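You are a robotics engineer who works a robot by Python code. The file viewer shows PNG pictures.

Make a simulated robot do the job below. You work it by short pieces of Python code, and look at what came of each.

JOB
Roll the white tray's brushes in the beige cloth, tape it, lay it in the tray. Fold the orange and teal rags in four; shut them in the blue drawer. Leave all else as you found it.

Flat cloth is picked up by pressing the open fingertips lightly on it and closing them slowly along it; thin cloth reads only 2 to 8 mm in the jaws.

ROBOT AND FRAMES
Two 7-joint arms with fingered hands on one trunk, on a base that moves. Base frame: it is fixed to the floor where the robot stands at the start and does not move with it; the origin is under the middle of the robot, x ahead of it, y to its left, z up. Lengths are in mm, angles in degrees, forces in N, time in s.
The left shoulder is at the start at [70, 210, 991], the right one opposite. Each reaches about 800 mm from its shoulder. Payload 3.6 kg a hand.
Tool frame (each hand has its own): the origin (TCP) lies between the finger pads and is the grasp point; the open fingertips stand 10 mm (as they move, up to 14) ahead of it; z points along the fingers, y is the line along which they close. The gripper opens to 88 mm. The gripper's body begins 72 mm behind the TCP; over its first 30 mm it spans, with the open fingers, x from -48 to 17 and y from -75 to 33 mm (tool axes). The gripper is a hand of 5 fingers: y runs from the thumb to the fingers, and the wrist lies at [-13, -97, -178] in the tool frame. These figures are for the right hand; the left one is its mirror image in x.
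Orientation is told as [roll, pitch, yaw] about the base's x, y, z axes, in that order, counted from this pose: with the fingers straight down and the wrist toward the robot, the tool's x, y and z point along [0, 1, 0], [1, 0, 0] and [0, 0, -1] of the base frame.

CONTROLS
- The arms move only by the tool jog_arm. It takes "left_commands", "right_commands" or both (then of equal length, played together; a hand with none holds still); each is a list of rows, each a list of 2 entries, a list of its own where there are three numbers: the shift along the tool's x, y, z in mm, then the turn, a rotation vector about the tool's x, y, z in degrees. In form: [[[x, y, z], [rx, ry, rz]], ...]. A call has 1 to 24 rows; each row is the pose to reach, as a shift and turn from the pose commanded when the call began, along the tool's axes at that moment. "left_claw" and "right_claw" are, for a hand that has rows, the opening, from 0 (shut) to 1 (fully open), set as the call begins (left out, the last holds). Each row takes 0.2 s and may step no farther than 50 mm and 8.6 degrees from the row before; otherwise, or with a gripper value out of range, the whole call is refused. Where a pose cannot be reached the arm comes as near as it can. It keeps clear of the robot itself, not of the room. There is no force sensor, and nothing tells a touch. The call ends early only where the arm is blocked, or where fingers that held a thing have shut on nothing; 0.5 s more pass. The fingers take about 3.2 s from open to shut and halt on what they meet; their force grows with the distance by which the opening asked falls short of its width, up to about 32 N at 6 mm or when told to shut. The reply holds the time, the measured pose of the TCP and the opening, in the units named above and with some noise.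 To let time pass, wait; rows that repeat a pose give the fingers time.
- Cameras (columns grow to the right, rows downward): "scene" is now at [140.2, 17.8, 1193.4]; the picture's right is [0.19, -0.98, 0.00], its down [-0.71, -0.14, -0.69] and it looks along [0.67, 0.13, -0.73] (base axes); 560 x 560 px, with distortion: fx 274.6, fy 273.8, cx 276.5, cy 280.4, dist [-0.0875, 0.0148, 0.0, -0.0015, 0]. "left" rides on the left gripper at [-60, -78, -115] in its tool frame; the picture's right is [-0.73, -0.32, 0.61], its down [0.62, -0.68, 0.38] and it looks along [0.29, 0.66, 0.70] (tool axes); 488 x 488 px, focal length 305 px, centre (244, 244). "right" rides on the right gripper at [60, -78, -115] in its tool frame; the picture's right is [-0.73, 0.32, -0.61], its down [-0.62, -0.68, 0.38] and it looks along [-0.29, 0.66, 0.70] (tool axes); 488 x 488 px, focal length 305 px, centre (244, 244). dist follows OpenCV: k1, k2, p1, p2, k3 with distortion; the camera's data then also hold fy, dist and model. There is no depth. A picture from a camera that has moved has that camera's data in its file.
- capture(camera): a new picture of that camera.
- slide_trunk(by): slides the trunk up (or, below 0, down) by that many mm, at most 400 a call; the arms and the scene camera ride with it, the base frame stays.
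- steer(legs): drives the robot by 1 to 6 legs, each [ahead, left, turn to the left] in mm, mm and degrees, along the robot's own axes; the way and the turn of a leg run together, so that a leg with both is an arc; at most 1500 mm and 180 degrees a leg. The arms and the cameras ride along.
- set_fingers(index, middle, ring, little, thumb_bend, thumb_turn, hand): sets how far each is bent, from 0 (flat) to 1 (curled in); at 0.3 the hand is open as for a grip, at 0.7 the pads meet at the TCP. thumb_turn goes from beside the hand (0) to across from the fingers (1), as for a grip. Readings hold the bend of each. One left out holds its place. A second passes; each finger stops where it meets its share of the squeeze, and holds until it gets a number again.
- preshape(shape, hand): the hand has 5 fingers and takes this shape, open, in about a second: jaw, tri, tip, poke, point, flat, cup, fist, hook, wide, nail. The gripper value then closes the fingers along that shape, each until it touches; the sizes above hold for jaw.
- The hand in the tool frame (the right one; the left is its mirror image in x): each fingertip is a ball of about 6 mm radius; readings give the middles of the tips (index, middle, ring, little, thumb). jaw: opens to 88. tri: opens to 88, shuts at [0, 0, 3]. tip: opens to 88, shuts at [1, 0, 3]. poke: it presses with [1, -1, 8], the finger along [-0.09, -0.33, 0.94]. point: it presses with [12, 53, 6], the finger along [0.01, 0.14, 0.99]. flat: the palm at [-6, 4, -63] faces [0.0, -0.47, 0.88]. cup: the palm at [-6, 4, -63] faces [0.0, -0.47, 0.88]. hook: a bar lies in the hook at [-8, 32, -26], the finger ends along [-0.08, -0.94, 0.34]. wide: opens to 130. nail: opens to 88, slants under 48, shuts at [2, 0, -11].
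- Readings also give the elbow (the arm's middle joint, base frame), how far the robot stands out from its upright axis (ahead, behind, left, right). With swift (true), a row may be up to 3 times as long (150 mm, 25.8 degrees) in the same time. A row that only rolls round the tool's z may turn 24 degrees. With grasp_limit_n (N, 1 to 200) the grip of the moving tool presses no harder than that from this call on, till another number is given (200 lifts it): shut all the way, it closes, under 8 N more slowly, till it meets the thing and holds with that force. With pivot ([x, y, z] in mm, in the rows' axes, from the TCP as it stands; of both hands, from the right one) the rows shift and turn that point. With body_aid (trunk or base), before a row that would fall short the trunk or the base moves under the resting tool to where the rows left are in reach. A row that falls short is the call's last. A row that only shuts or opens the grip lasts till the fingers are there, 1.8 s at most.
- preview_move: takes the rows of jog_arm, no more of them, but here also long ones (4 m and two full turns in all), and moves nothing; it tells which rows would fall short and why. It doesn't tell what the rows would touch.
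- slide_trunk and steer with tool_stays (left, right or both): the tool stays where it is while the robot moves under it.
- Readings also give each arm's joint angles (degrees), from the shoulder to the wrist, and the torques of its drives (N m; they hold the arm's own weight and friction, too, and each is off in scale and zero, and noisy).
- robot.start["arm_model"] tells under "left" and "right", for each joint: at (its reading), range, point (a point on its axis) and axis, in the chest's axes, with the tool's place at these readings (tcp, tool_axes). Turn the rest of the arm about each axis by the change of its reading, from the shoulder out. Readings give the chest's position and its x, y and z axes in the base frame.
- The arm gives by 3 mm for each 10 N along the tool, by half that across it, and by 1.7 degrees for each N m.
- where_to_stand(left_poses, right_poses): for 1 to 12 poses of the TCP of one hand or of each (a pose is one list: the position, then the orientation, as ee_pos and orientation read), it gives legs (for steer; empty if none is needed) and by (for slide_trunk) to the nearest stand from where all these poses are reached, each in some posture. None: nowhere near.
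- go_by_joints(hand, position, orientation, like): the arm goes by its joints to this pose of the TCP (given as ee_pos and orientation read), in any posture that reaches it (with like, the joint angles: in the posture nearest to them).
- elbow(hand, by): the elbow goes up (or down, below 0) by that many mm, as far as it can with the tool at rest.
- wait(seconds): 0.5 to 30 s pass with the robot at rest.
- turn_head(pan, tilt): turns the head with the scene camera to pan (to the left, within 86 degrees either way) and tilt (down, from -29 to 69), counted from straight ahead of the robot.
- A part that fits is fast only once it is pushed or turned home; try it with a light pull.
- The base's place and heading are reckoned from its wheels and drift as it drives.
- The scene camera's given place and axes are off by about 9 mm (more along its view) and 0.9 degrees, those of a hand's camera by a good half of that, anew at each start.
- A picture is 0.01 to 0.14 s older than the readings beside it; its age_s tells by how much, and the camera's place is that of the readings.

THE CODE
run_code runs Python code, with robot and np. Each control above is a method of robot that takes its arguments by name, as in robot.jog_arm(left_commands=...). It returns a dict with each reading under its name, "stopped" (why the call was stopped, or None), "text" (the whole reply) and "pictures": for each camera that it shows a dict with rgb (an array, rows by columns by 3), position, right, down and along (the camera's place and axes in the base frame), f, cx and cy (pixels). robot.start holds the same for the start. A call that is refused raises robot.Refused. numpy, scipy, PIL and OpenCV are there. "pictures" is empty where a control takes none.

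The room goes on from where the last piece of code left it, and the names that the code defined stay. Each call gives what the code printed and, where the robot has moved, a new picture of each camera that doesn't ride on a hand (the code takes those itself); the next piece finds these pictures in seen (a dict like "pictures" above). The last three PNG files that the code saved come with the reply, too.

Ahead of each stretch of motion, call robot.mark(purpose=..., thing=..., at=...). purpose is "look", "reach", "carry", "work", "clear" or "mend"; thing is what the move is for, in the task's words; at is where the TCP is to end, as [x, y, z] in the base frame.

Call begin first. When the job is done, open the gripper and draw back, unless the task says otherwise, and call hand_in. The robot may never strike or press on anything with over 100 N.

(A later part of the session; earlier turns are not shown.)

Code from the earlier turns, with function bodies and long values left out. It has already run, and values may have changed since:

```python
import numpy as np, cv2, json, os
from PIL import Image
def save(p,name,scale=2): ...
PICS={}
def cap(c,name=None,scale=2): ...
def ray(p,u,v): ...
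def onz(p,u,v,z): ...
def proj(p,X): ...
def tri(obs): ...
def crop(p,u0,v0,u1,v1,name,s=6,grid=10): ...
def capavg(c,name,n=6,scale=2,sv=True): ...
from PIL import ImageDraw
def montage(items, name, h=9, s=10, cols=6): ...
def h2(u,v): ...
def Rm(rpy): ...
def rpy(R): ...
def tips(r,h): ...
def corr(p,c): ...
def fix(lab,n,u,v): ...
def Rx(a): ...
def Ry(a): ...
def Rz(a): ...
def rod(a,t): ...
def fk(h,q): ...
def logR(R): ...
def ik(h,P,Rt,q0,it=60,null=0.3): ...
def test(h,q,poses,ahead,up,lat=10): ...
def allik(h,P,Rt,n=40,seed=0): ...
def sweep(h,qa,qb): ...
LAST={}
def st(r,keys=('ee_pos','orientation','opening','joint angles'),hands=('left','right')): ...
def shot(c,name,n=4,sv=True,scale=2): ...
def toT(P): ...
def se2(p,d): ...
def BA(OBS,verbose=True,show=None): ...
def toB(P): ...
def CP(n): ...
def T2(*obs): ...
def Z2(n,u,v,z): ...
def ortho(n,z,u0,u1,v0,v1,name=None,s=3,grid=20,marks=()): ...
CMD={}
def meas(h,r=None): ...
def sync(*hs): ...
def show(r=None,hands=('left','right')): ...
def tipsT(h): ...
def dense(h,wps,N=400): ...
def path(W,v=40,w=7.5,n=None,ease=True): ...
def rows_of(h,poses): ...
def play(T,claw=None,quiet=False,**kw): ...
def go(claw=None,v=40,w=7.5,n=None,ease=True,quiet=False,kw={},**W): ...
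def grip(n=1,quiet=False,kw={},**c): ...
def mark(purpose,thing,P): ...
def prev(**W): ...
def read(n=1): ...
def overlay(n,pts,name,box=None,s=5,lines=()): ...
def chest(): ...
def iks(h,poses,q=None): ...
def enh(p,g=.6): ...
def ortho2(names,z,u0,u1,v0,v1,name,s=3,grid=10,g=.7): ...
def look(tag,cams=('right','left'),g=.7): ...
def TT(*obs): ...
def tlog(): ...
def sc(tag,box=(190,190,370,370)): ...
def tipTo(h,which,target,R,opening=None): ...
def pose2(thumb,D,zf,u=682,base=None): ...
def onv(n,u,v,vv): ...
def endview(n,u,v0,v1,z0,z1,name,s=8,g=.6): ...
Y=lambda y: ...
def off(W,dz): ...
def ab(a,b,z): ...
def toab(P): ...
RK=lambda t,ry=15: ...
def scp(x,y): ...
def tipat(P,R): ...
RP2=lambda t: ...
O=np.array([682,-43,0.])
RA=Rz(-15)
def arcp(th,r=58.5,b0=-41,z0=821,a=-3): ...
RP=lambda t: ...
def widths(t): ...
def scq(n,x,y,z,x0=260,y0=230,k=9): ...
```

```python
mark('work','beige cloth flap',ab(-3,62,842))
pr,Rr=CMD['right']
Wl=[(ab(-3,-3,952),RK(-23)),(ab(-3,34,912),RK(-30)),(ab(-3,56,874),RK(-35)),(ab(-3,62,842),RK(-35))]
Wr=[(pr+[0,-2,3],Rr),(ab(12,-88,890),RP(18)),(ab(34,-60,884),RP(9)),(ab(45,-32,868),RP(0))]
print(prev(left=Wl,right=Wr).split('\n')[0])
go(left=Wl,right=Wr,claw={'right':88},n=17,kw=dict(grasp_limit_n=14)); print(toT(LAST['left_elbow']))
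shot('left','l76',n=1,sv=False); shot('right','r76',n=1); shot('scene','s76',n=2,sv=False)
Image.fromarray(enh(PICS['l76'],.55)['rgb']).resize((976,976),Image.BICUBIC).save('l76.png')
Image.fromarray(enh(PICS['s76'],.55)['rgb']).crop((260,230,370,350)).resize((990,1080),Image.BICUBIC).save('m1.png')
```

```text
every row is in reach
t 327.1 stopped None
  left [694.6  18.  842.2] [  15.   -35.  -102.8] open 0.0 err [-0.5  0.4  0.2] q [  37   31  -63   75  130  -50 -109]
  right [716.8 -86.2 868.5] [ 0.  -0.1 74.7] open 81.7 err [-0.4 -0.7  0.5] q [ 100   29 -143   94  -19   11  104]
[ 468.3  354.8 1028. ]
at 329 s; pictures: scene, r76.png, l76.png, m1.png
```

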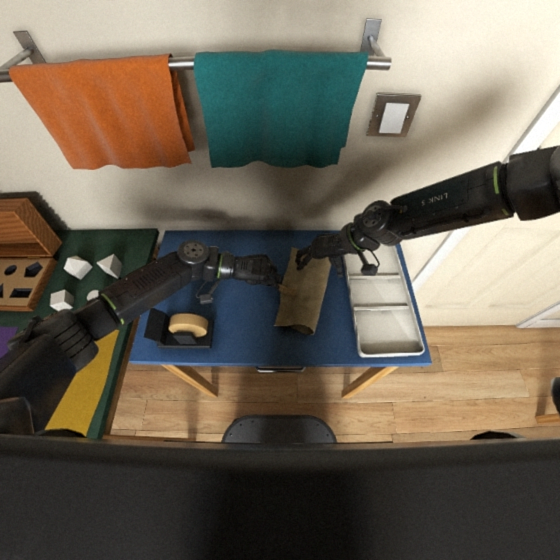

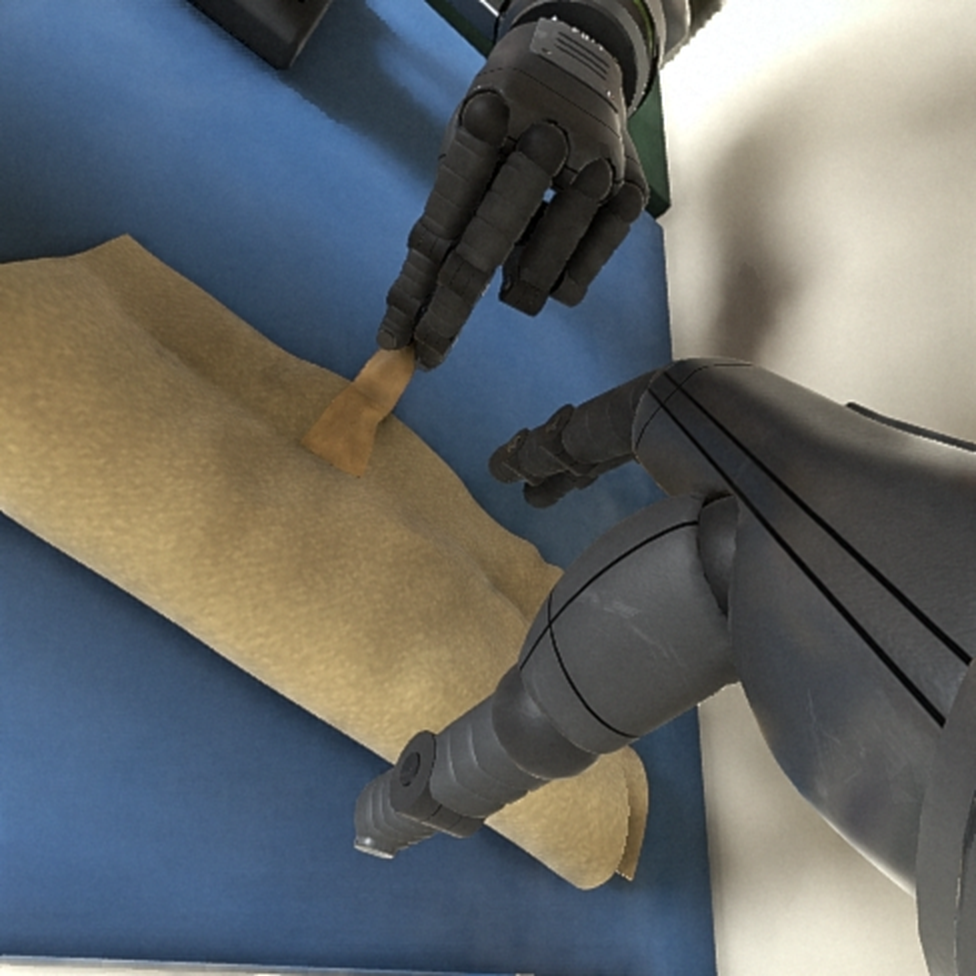

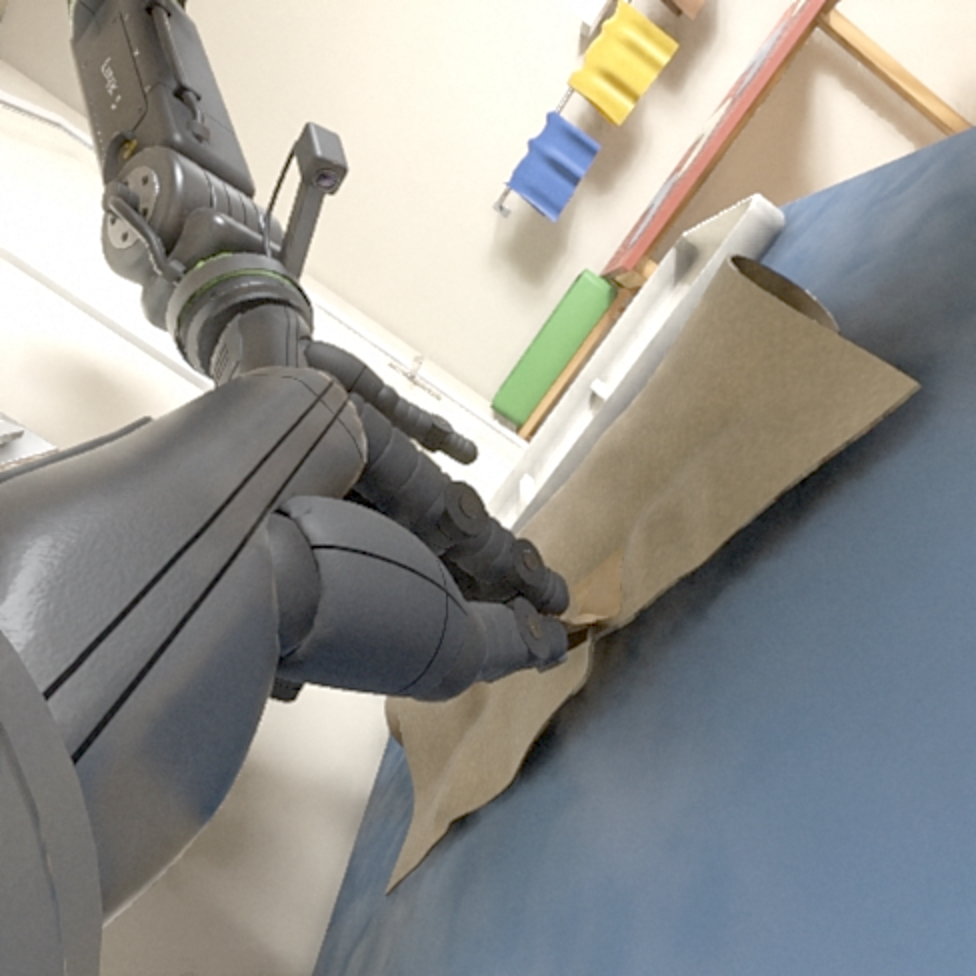

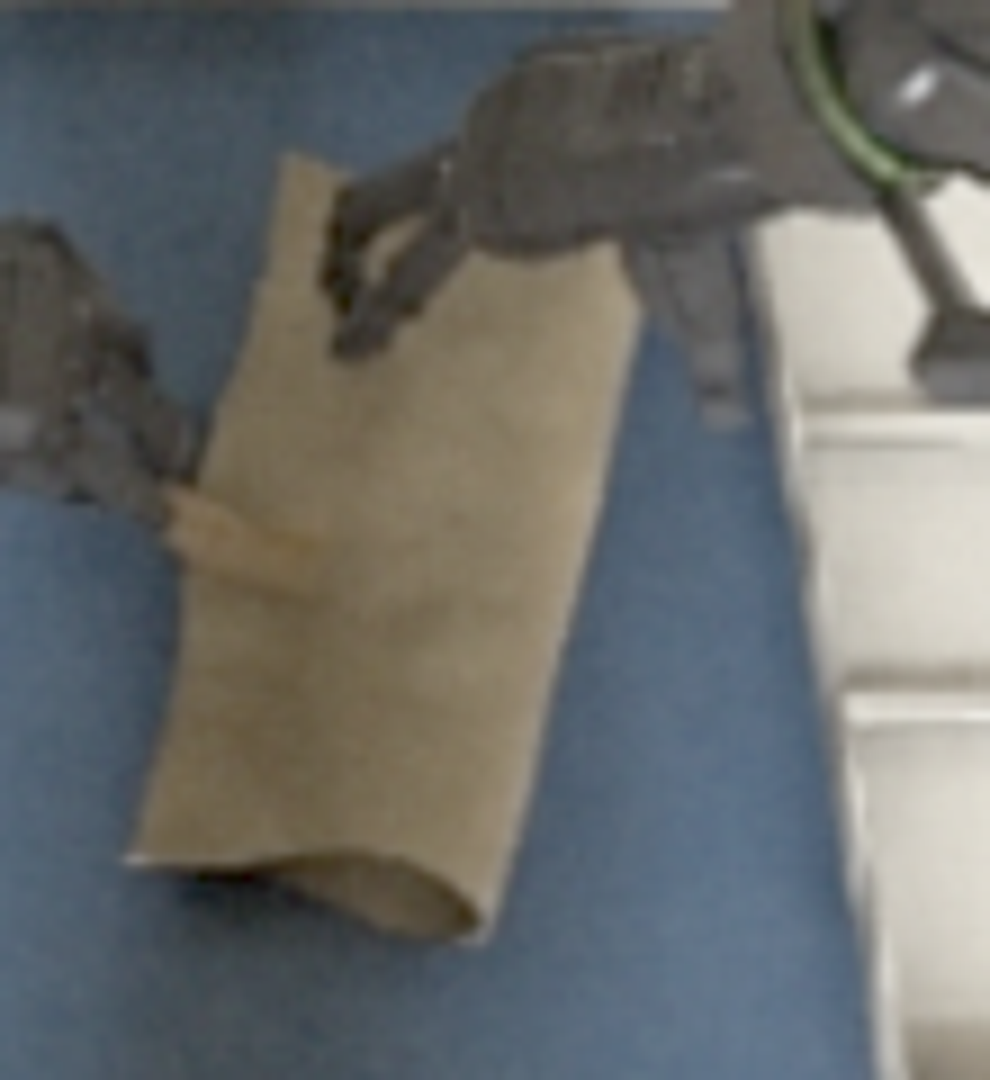

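```python
print('closed side',[scq('s76',x,y,810) for x,y in[(490,940),(550,700),(600,510),(640,320)]])
print('edge',[scq('s76',x,y,803) for x,y in[(125,862),(180,640),(240,370),(282,155)]])
GZ=809.8
t=prev(right=[(ab(42,-25,GZ),RP(0)),(ab(42,-25,905),RP(0)),(ab(42,-25,905),RP(-18)),(ab(42,50,815),RP(-5))]).split('\n')[0]; print(t)
mark('reach','beige cloth roll',ab(42,-25,GZ))
go(right=[(ab(42,-25,845),RP(0)),(ab(42,-25,GZ),RP(0))],left=[(ab(-3,61,841),RK(-35)),(ab(-3,57,838),RK(-35))],claw={'right':72},n=7)
shot('left','l77',n=1,sv=False)
go(right=[(ab(42,-25,GZ),RP(0))],left=[(ab(-3,40,840),RK(-35))],claw={'right':0},n=12,ease=False,kw=dict(grasp_limit_n=10))
print(tipsT('right')[[0,1,4]])
shot('left','l78',n=1,sv=False); shot('right','r78',n=1); shot('scene','s78',n=2,sv=False)
Image.fromarray(enh(PICS['l78'],.55)['rgb']).resize((976,976),Image.BICUBIC).save('l78.png')
Image.fromarray(enh(PICS['s78'],.55)['rgb']).crop((260,230,370,350)).resize((990,1080),Image.BICUBIC).save('m1.png')
```

```text
closed side [array([-95., -55., 810.]), array([-23., -57., 810.]), array([ 39., -60., 810.]), array([107., -60., 810.])]
edge [array([-96.,  42., 803.]), array([-29.,  46., 803.]), array([ 63.,  52., 803.]), array([144.,  59., 803.])]
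every row is in reach
t 333.4 stopped None
  right [716.  -78.3 810.8] [ 0.  -0.2 74.8] open 70.7 err [-0.1 -0.3  1. ] q [  89   27 -139   86  -19   10  100]
  left [693.7  13.3 838.6] [  15.1  -35.  -102.9] open 0.0 err [-0.1  0.5  0.6] q [  37   30  -63   74  129  -50 -110]
t 336.5 stopped None
  right [715.9 -78.4 810.4] [ 0.  -0.2 74.8] open 20.0 err [-0.2 -0.3  0.6] q [  88   27 -139   86  -19   10  100]
  left [688.8  -3.3 840.6] [  15.   -35.  -102.9] open 0.0 err [-0.6  0.2  0.6] q [  37   29  -63   76  128  -47 -108]
[[712.1 -64.7 808.2]
 [725.4 -69.2 808.3]
 [711.2 -91.2 809.5]]
at 339 s; pictures: scene, r78.png, l78.png, m1.png
```

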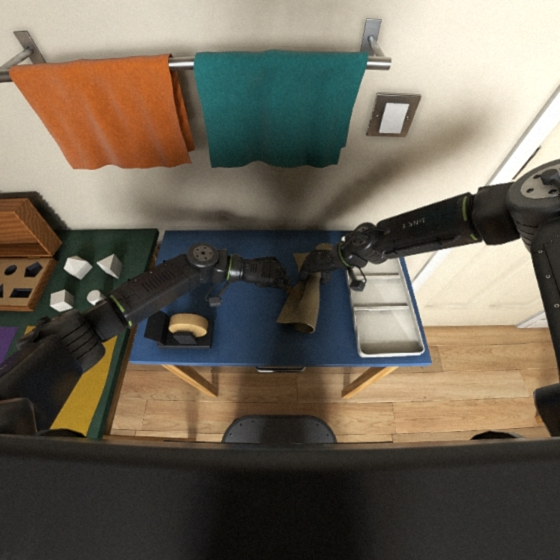

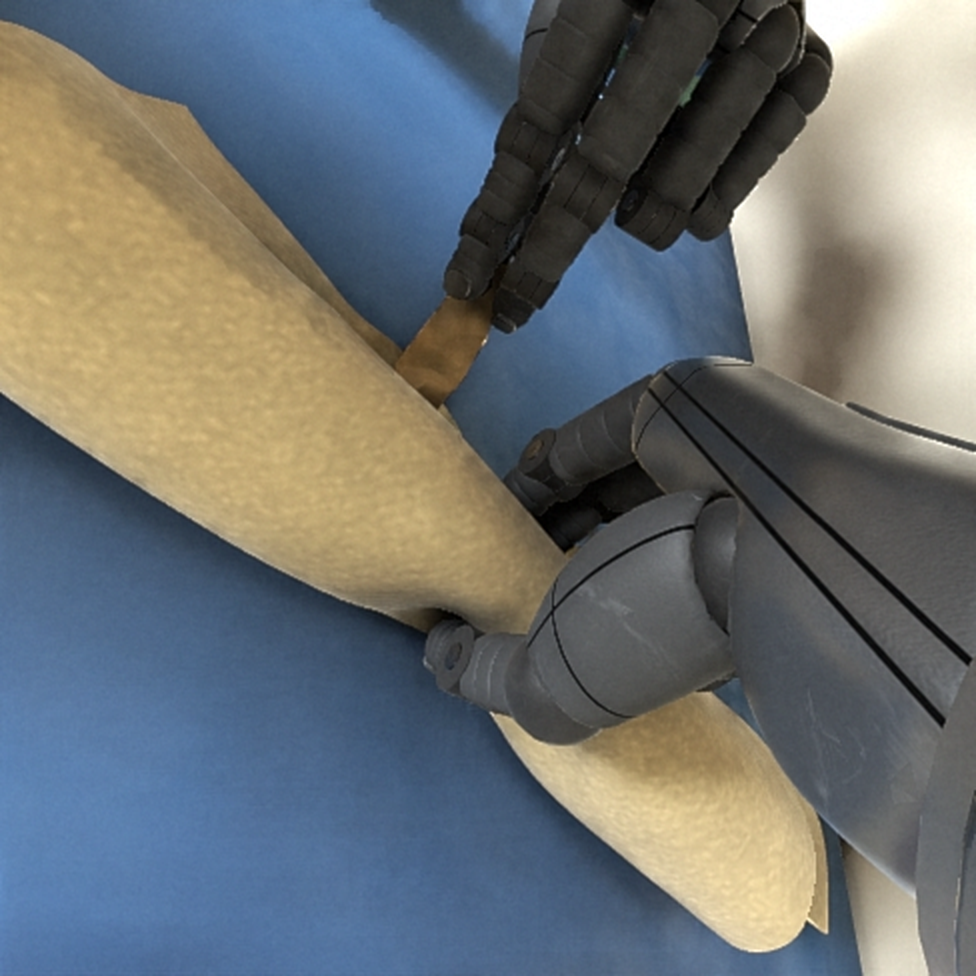

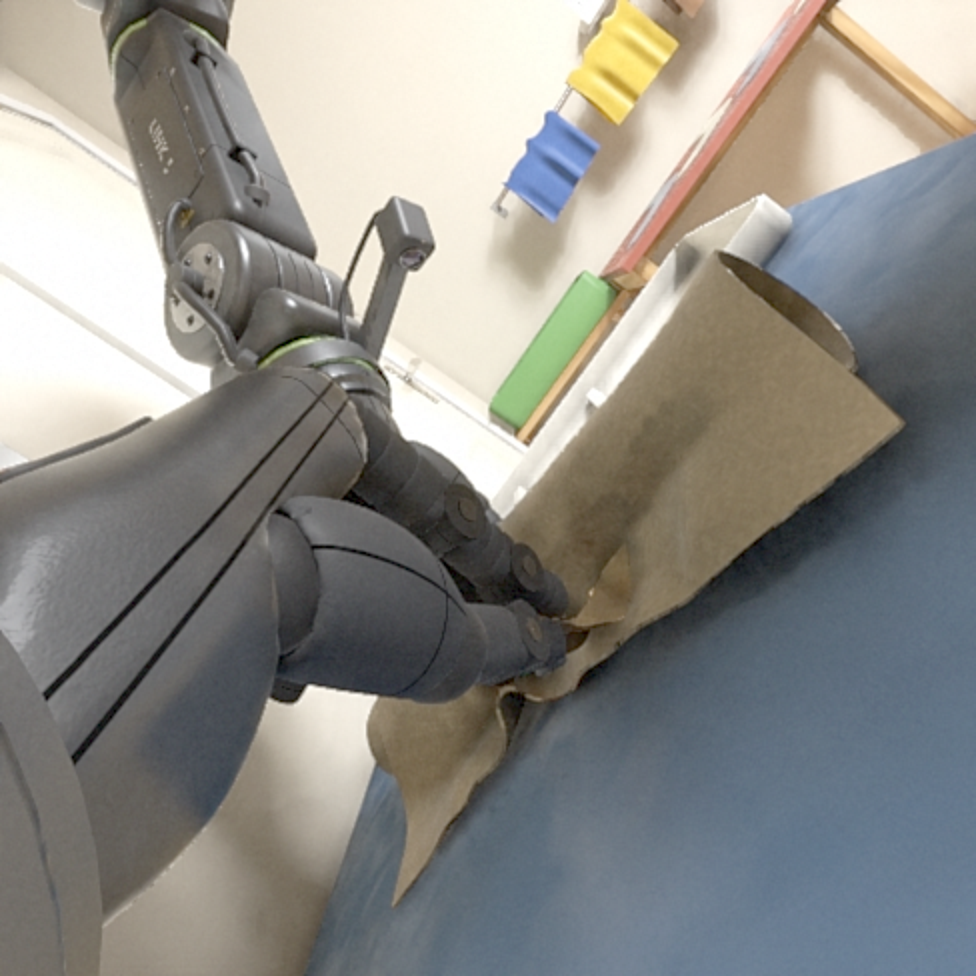

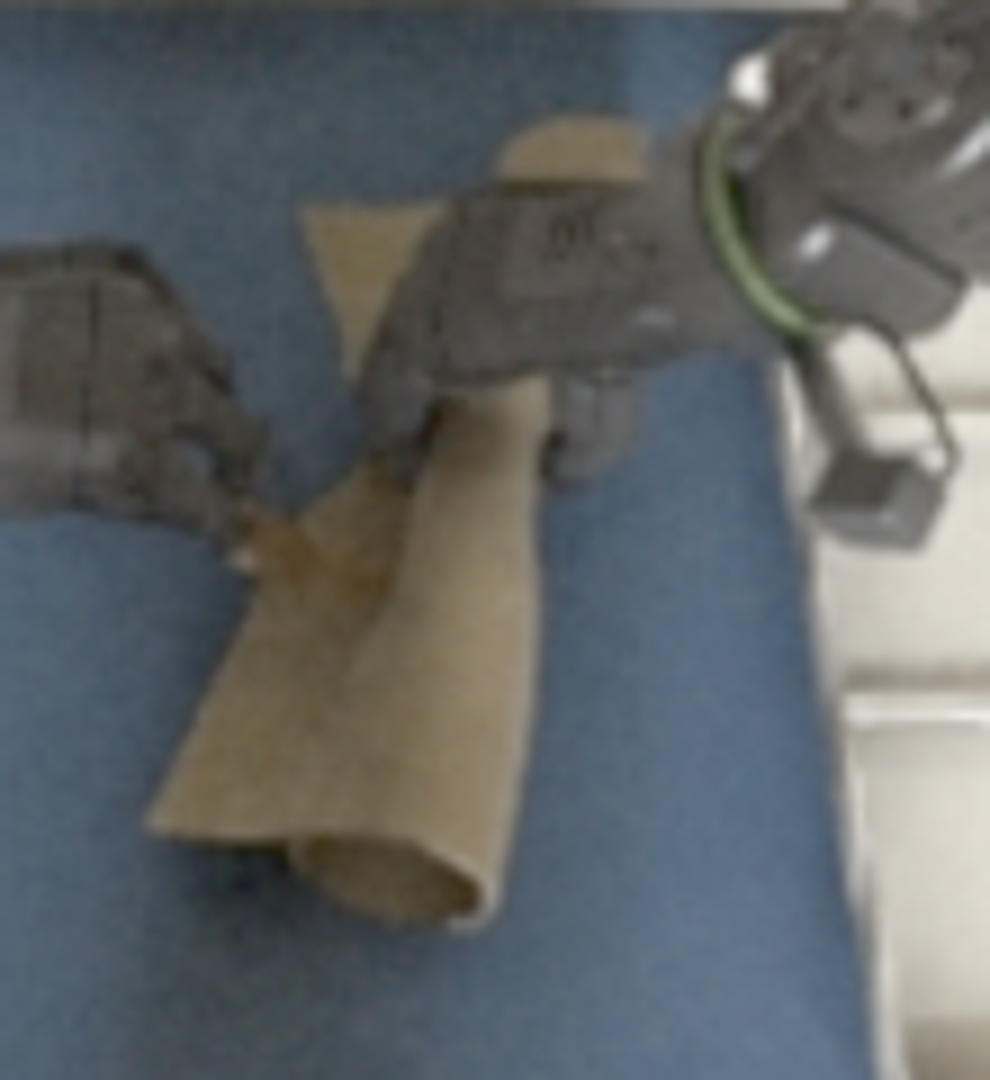

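```python
mark('carry','beige cloth roll',ab(42,-25,895))
go(right=[(ab(42,-25,895),RP(0))],left=[(ab(-3,38,905),RK(-35))],n=8)
shot('left','l79',n=1,sv=False); shot('scene','s79',n=1,sv=False)
print(LAST['right_opening'])
mark('clear','tape strip',ab(-3,42,910))
go(left=[(ab(-3,40,909),RK(-35))],claw={'left':30},n=6)
shot('left','l80',n=1,sv=False); shot('right','r80',n=1); shot('scene','s80',n=2,sv=False)
Image.fromarray(np.hstack([enh(PICS[n],.55)['rgb'] for n in('l79','l80')])).resize((1952,976),Image.BICUBIC).save('l80.png')
Image.fromarray(enh(PICS['s80'],.55)['rgb']).crop((260,220,370,340)).resize((990,1080),Image.BICUBIC).save('m1.png')
```

```text
t 341.1 stopped None
  right [716.2 -78.4 895.5] [-0.  -0.2 74.7] open 11.0 err [ 0.1 -0.4  0.5] q [ 105   28 -145   97  -16   11  105]
  left [688.7  -4.9 905.6] [  15.1  -35.  -102.9] open 0.0 err [-0.2  0.7  0.6] q [ 42  34 -65  88 126 -43 -96]
11.0
t 344.3 stopped None
  left [689.1  -3.5 909.3] [  15.   -35.  -102.8] open 30.4 err [-0.3  0.1  0.3] q [ 43  35 -66  88 127 -43 -96]
at 346 s; pictures: scene, r80.png, l80.png, m1.png
```

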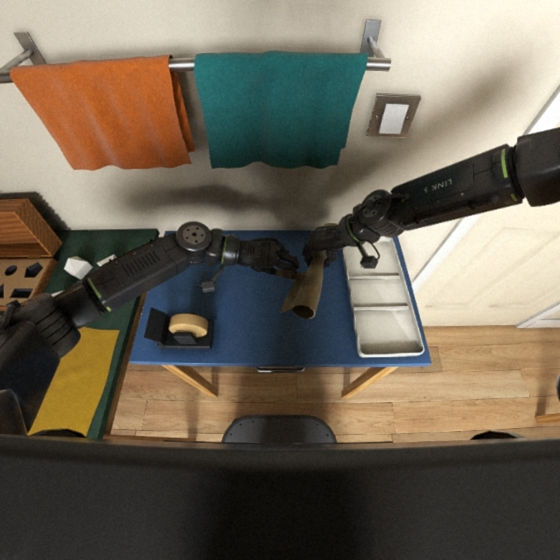

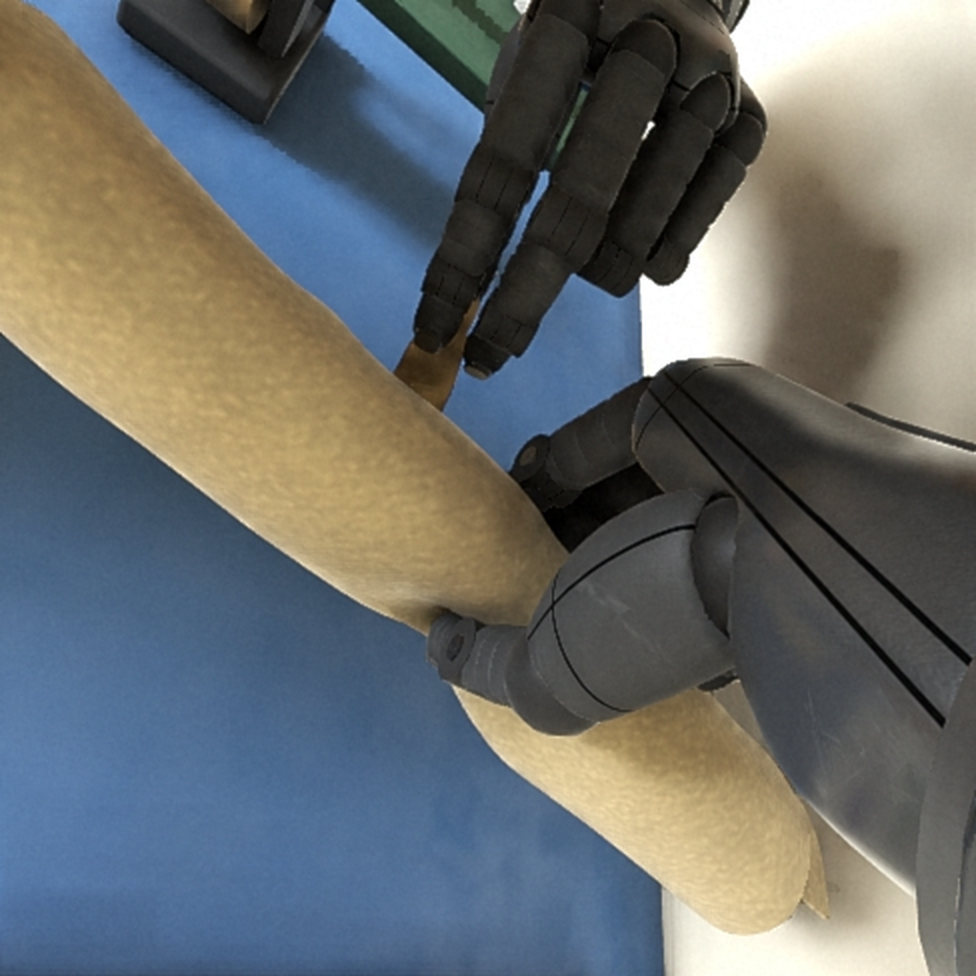

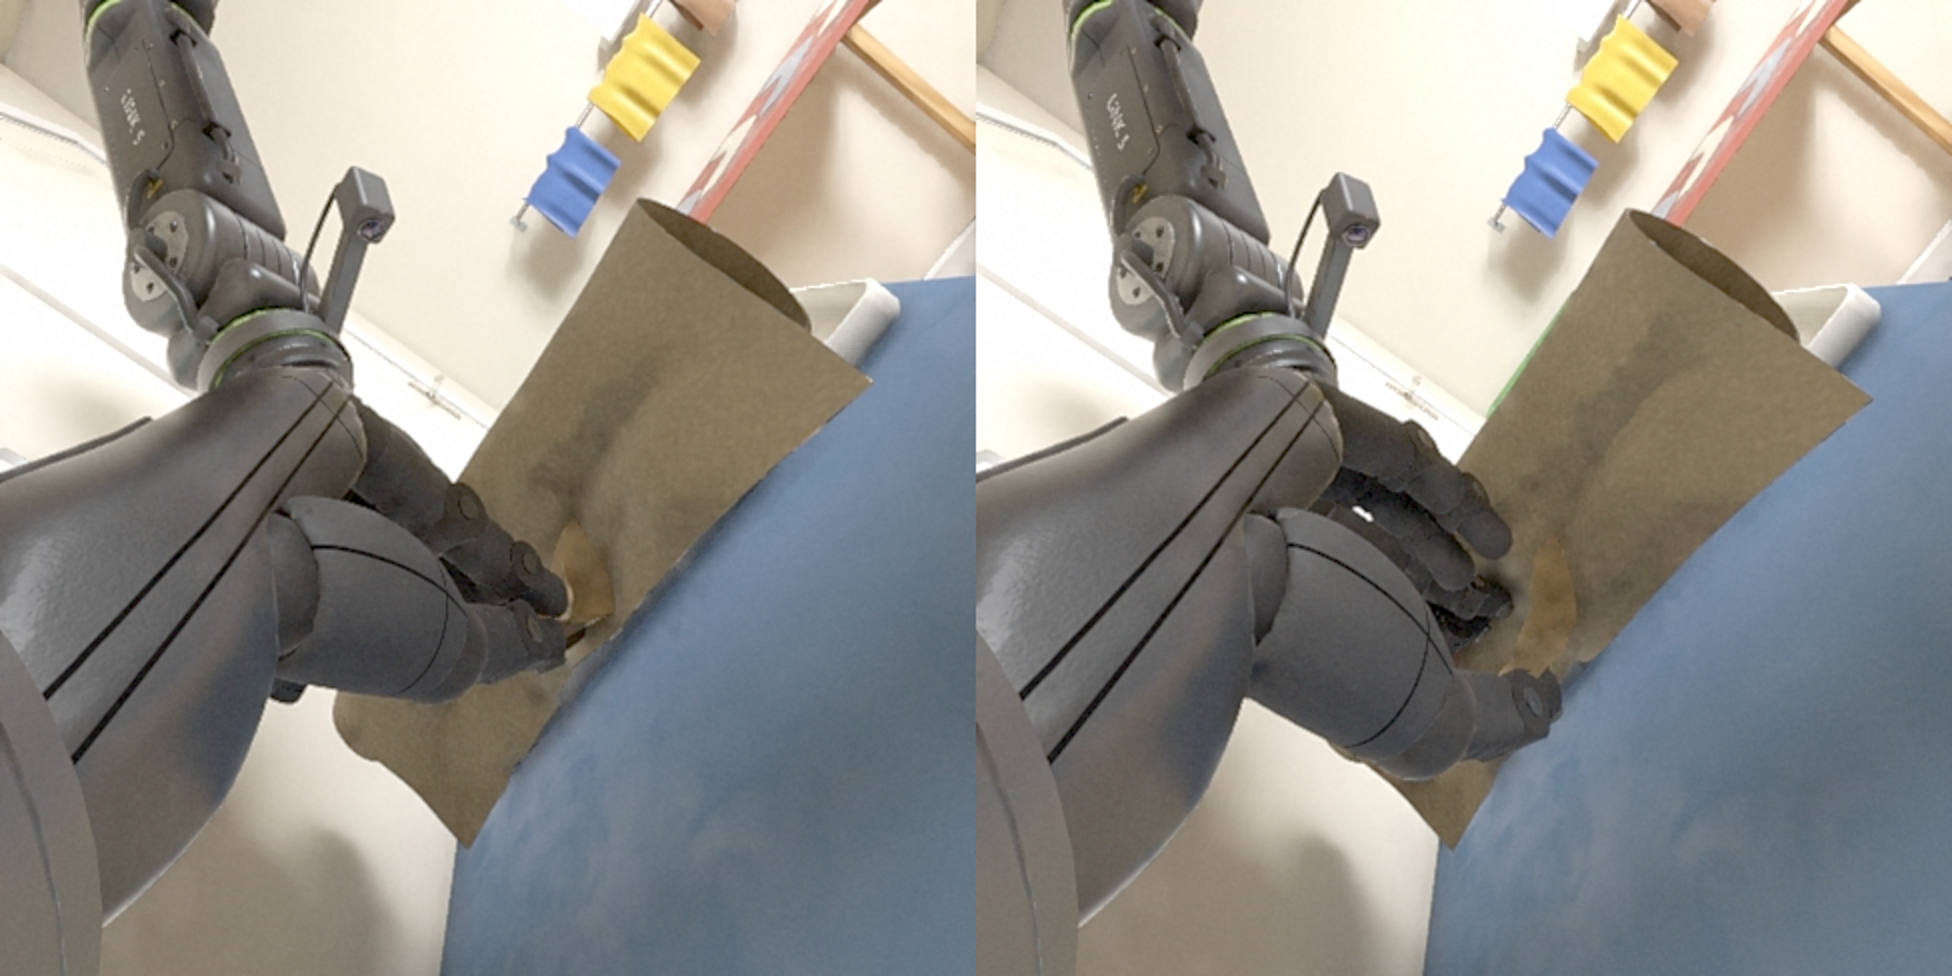

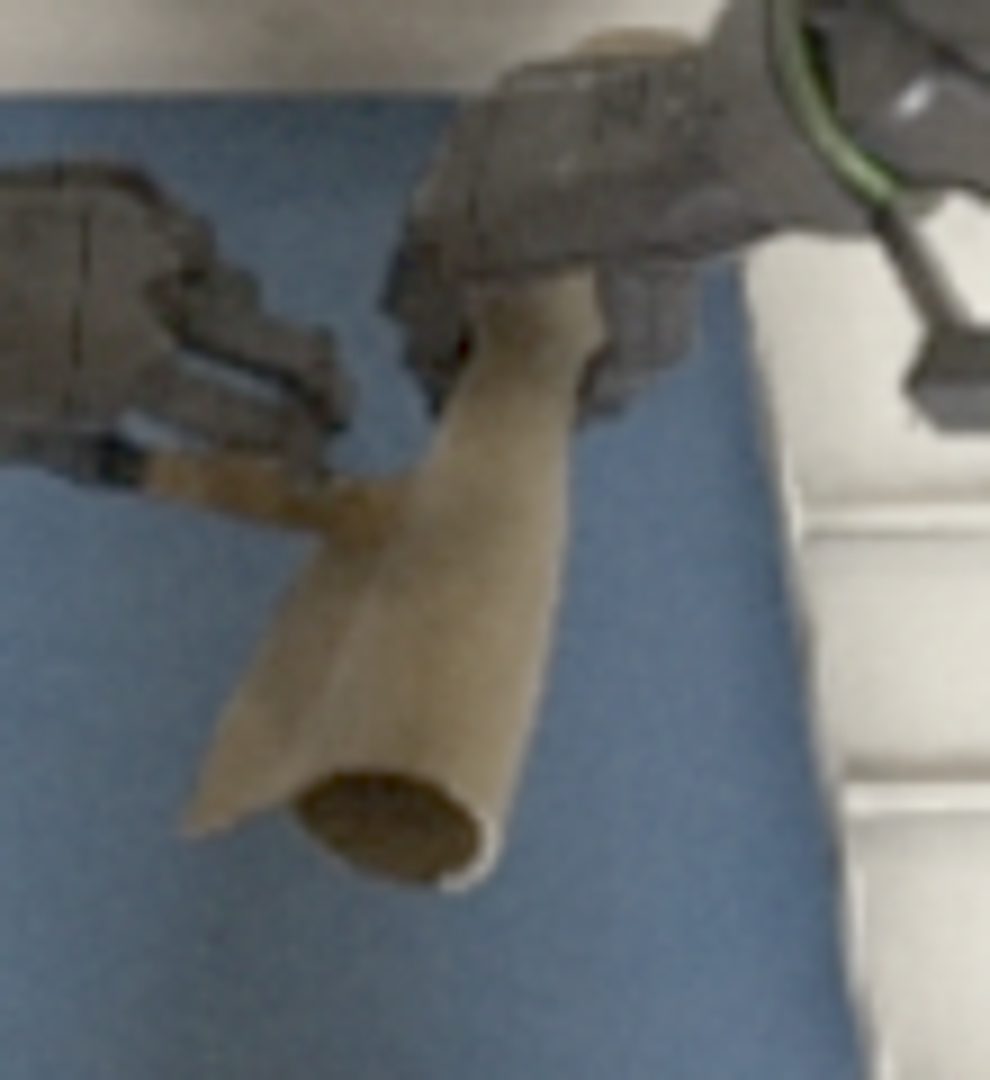

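```python
print(toab(tipsT('left')[4]))
mark('clear','tape strip',ab(-3,44,876))
go(left=[(ab(-3,44,876),RK(-35))],n=5)
shot('left','l81',n=1,sv=False); shot('right','r81',n=1,sv=False); shot('scene','s81',n=2,sv=False)
Image.fromarray(enh(PICS['l81'],.55)['rgb']).crop((180,130,440,390)).resize((1040,1040),Image.BICUBIC).save('l81.png')
Image.fromarray(enh(PICS['s81'],.55)['rgb']).crop((250,220,360,340)).resize((990,1080),Image.BICUBIC).save('m1.png')
```

```text
[ -2.9  57.3 895.4]
t 347.8 stopped None
  left [690.3   0.2 876.7] [  15.   -35.1 -102.9] open 30.4 err [-0.2 -0.   0.7] q [  40   33  -65   82  128  -45 -102]
at 350 s; pictures: scene, l81.png, m1.png
```

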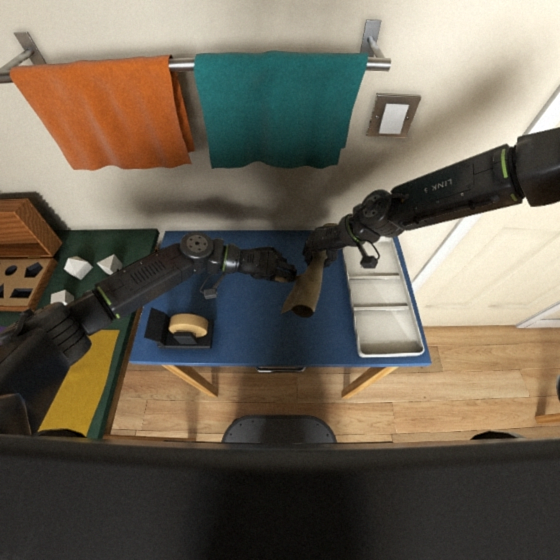

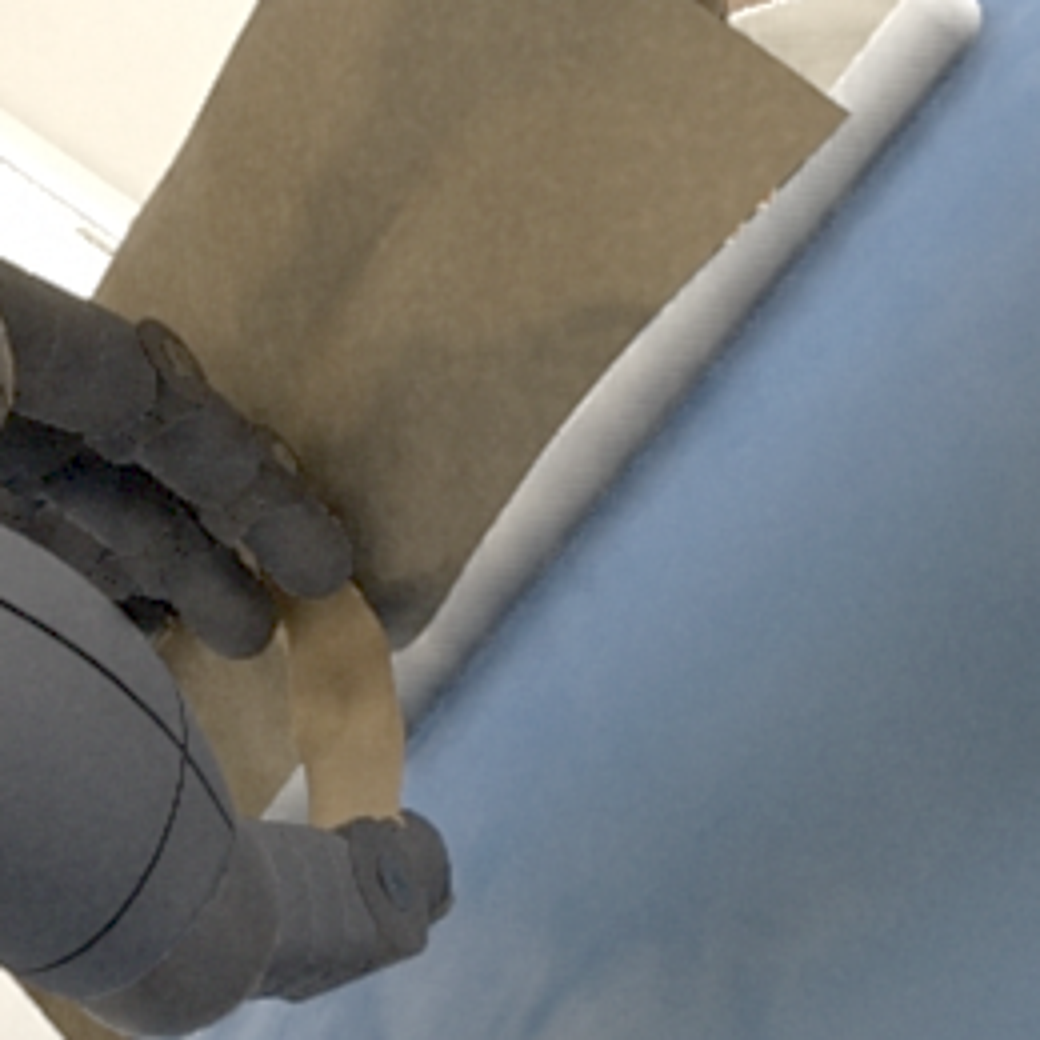

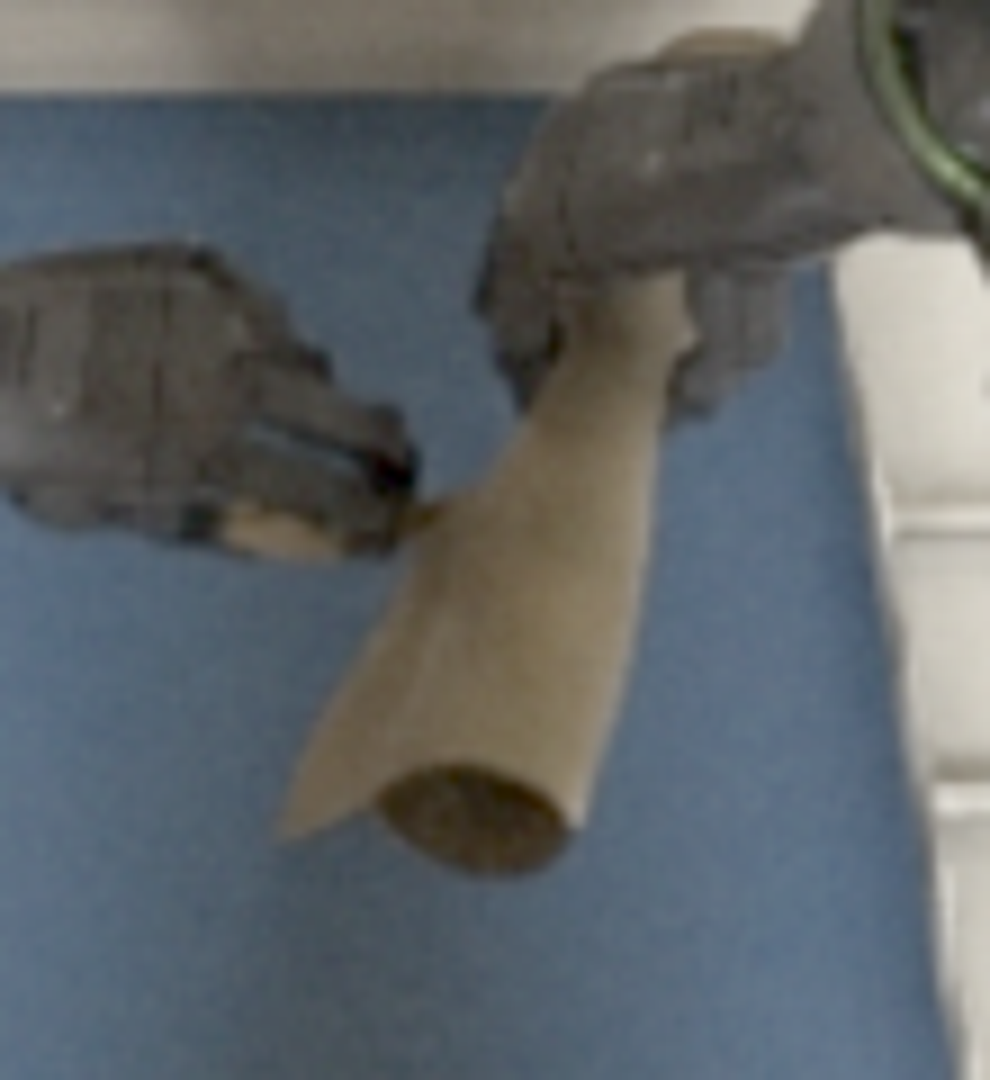

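```python
for P,R in[(ab(-3,51,879),RK(-45)),(ab(-3,64,871),RK(-45))]:
    print('cam',(P+R@np.array([-60,-78,-115])).round(0),'wrist',(P+R@np.array([13,-97,-178])).round(0))
go(left=[(ab(-3,50,880),RK(-45))],claw={'left':50},n=6)
print(toab(tipsT('left')[4]),LAST['right_opening'])
shot('left','l82',n=1,sv=False); shot('right','r82',n=1,sv=False); shot('scene','s82',n=2,sv=False)
Image.fromarray(enh(PICS['l82'],.55)['rgb']).crop((180,130,440,390)).resize((1040,1040),Image.BICUBIC).save('l81.png')
Image.fromarray(enh(PICS['s82'],.55)['rgb']).crop((250,220,360,340)).resize((990,1080),Image.BICUBIC).save('m1.png')
```

```text
cam [634. 146. 891.] wrist [703. 202. 934.]
cam [638. 159. 883.] wrist [706. 215. 926.]
t 351.5 stopped None
  left [691.4   6.3 880.3] [  14.8  -44.9 -102.8] open 49.1 err [-0.7  0.3  0.3] q [  34   30  -57   76  136  -54 -111]
[ -4.8  71.4 856.6] 11.0
at 353 s; pictures: scene, l81.png, m1.png
```

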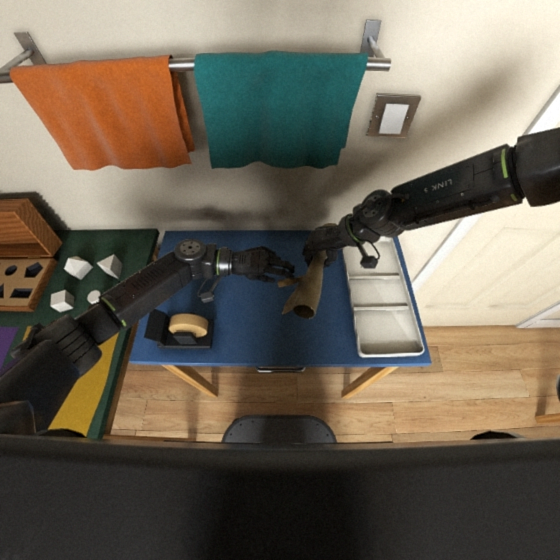

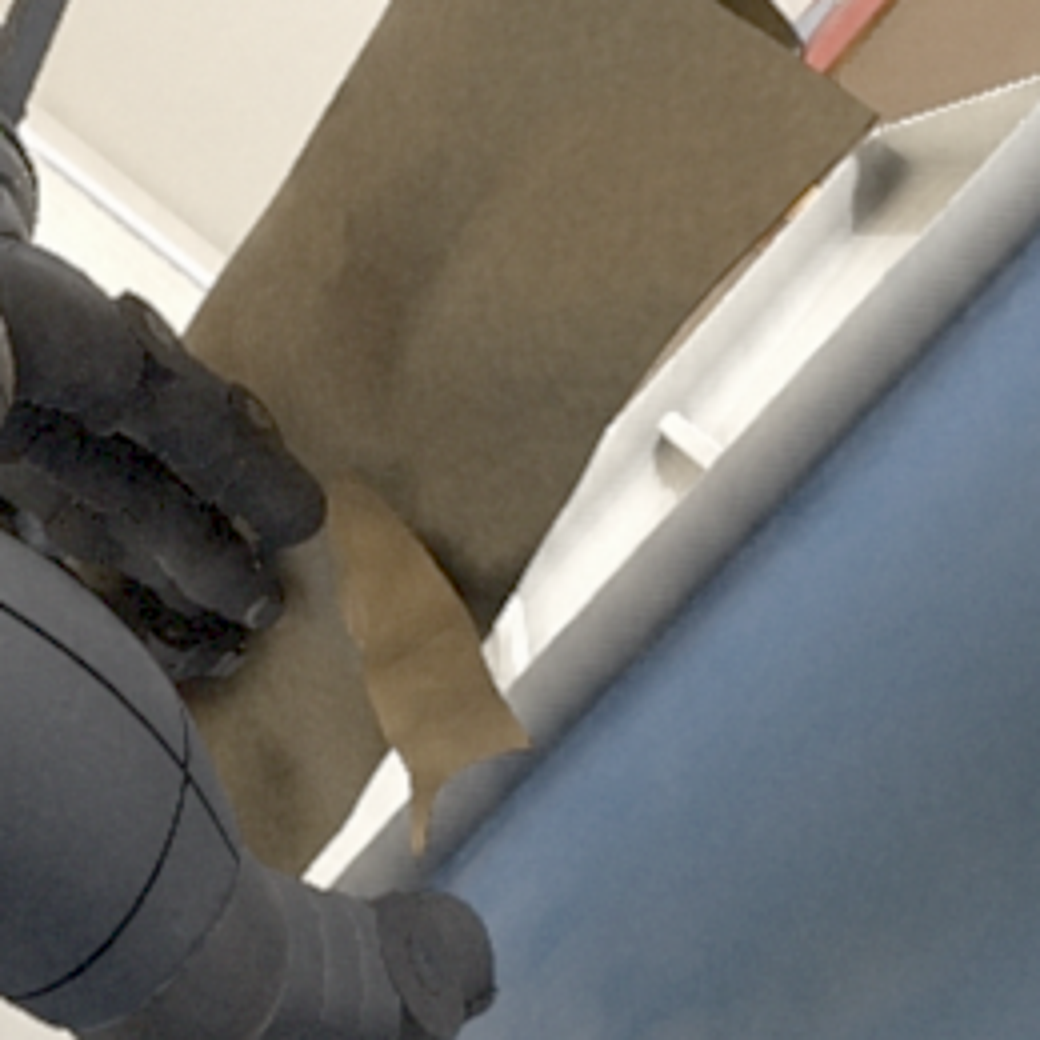

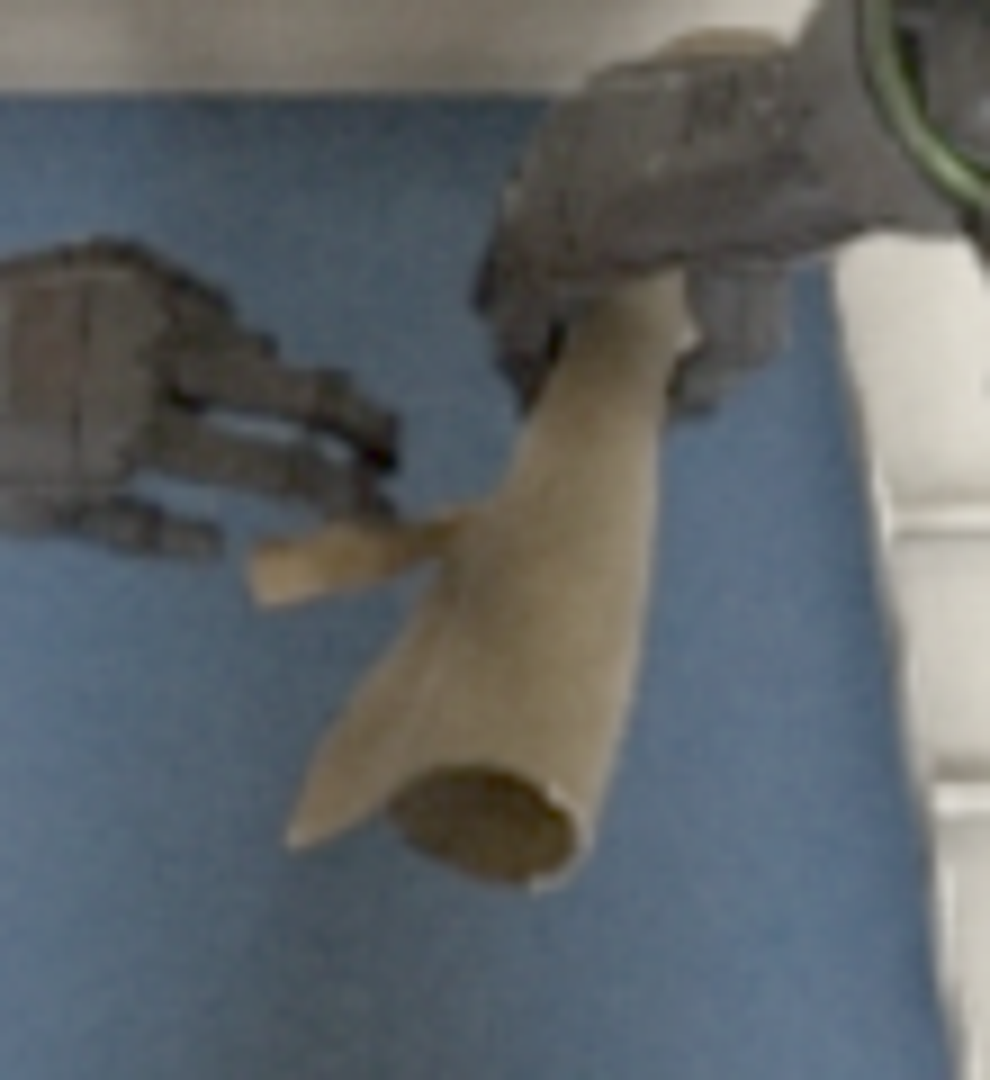

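```python
def sect(names,a,b0,b1,z0,z1,name,s=4,g=.55,org=None,Ra=None):
    org=O if org is None else org; Ra=RA if Ra is None else Ra; out=[]
    for n in names:
        p=CP(n); zs=np.arange(z1,z0,-1/s); bs=np.arange(b1,b0,-1/s); Zz,B=np.meshgrid(zs,bs,indexing='ij')
        Xw=np.stack([np.full_like(B,a),B,Zz],-1)@Ra.T+org-p['position']; dep=Xw@p['along']; x=Xw@p['right']/dep; y=Xw@p['down']/dep
        if 'dist' in p:
            k1,k2,p1,p2,k3=p['dist']; r2=x*x+y*y; q=1+k1*r2+k2*r2*r2+k3*r2**3
            x,y=x*q+2*p1*x*y+p2*(r2+2*x*x), y*q+p1*(r2+2*y*y)+2*p2*x*y
        im=cv2.remap(enh(p,g)['rgb'],(p['f']*x+p['cx']).astype(np.float32),(p.get('fy',p['f'])*y+p['cy']).astype(np.float32),cv2.INTER_CUBIC)
        im=Image.fromarray(im); d=ImageDraw.Draw(im,'RGBA')
        for z in range(int(np.ceil(z0/10))*10,z1,10): d.line([(0,(z1-z)*s),(im.width,(z1-z)*s)],fill=(255,255,255,50)); d.text((2,(z1-z)*s-5),str(z),fill=(255,60,60))
        for b in range(int(np.ceil(b0/10))*10,b1,10): d.line([((b1-b)*s,0),((b1-b)*s,im.height)],fill=(255,255,255,50)); d.text(((b1-b)*s-5,2),str(b),fill=(255,60,60))
        out.append(np.array(im))
    Image.fromarray(np.hstack(out)).save(name)
for A_,B_ in[(('l82',624,632.5),('s82',558.2,574)),(('l82',570,686),('s82',555.1,561.1)),(('l82',2*(180+350/4),2*(130+475/4)),('s82',2*(250+450/9),2*(220+555/9)))]:
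    c=T2(A_,B_); print(toab(c[0]),c[1])
sect(['l82','r82','s82'],-8,-80,80,830,970,'o1.png')
print(toab(tipsT('right')[0]),toab(tipsT('right')[1]),toab(tipsT('right')[4]))
Image.fromarray(enh(PICS['r82'],.8)['rgb']).resize((976,976),Image.BICUBIC).save('r82.png')
```

```text
[-19.3  50.3 858.4] [0.3, 0.3]
[ -3.8  58.5 860.1] [0.6, 0.6]
[-10.1   4.5 892.1] [2.2, 2.2]
[ 33.9 -16.6 892.6] [ 50.4 -17.6 892.3] [ 40.8 -36.2 894.3]
at 353 s; pictures: o1.png, r82.png
```

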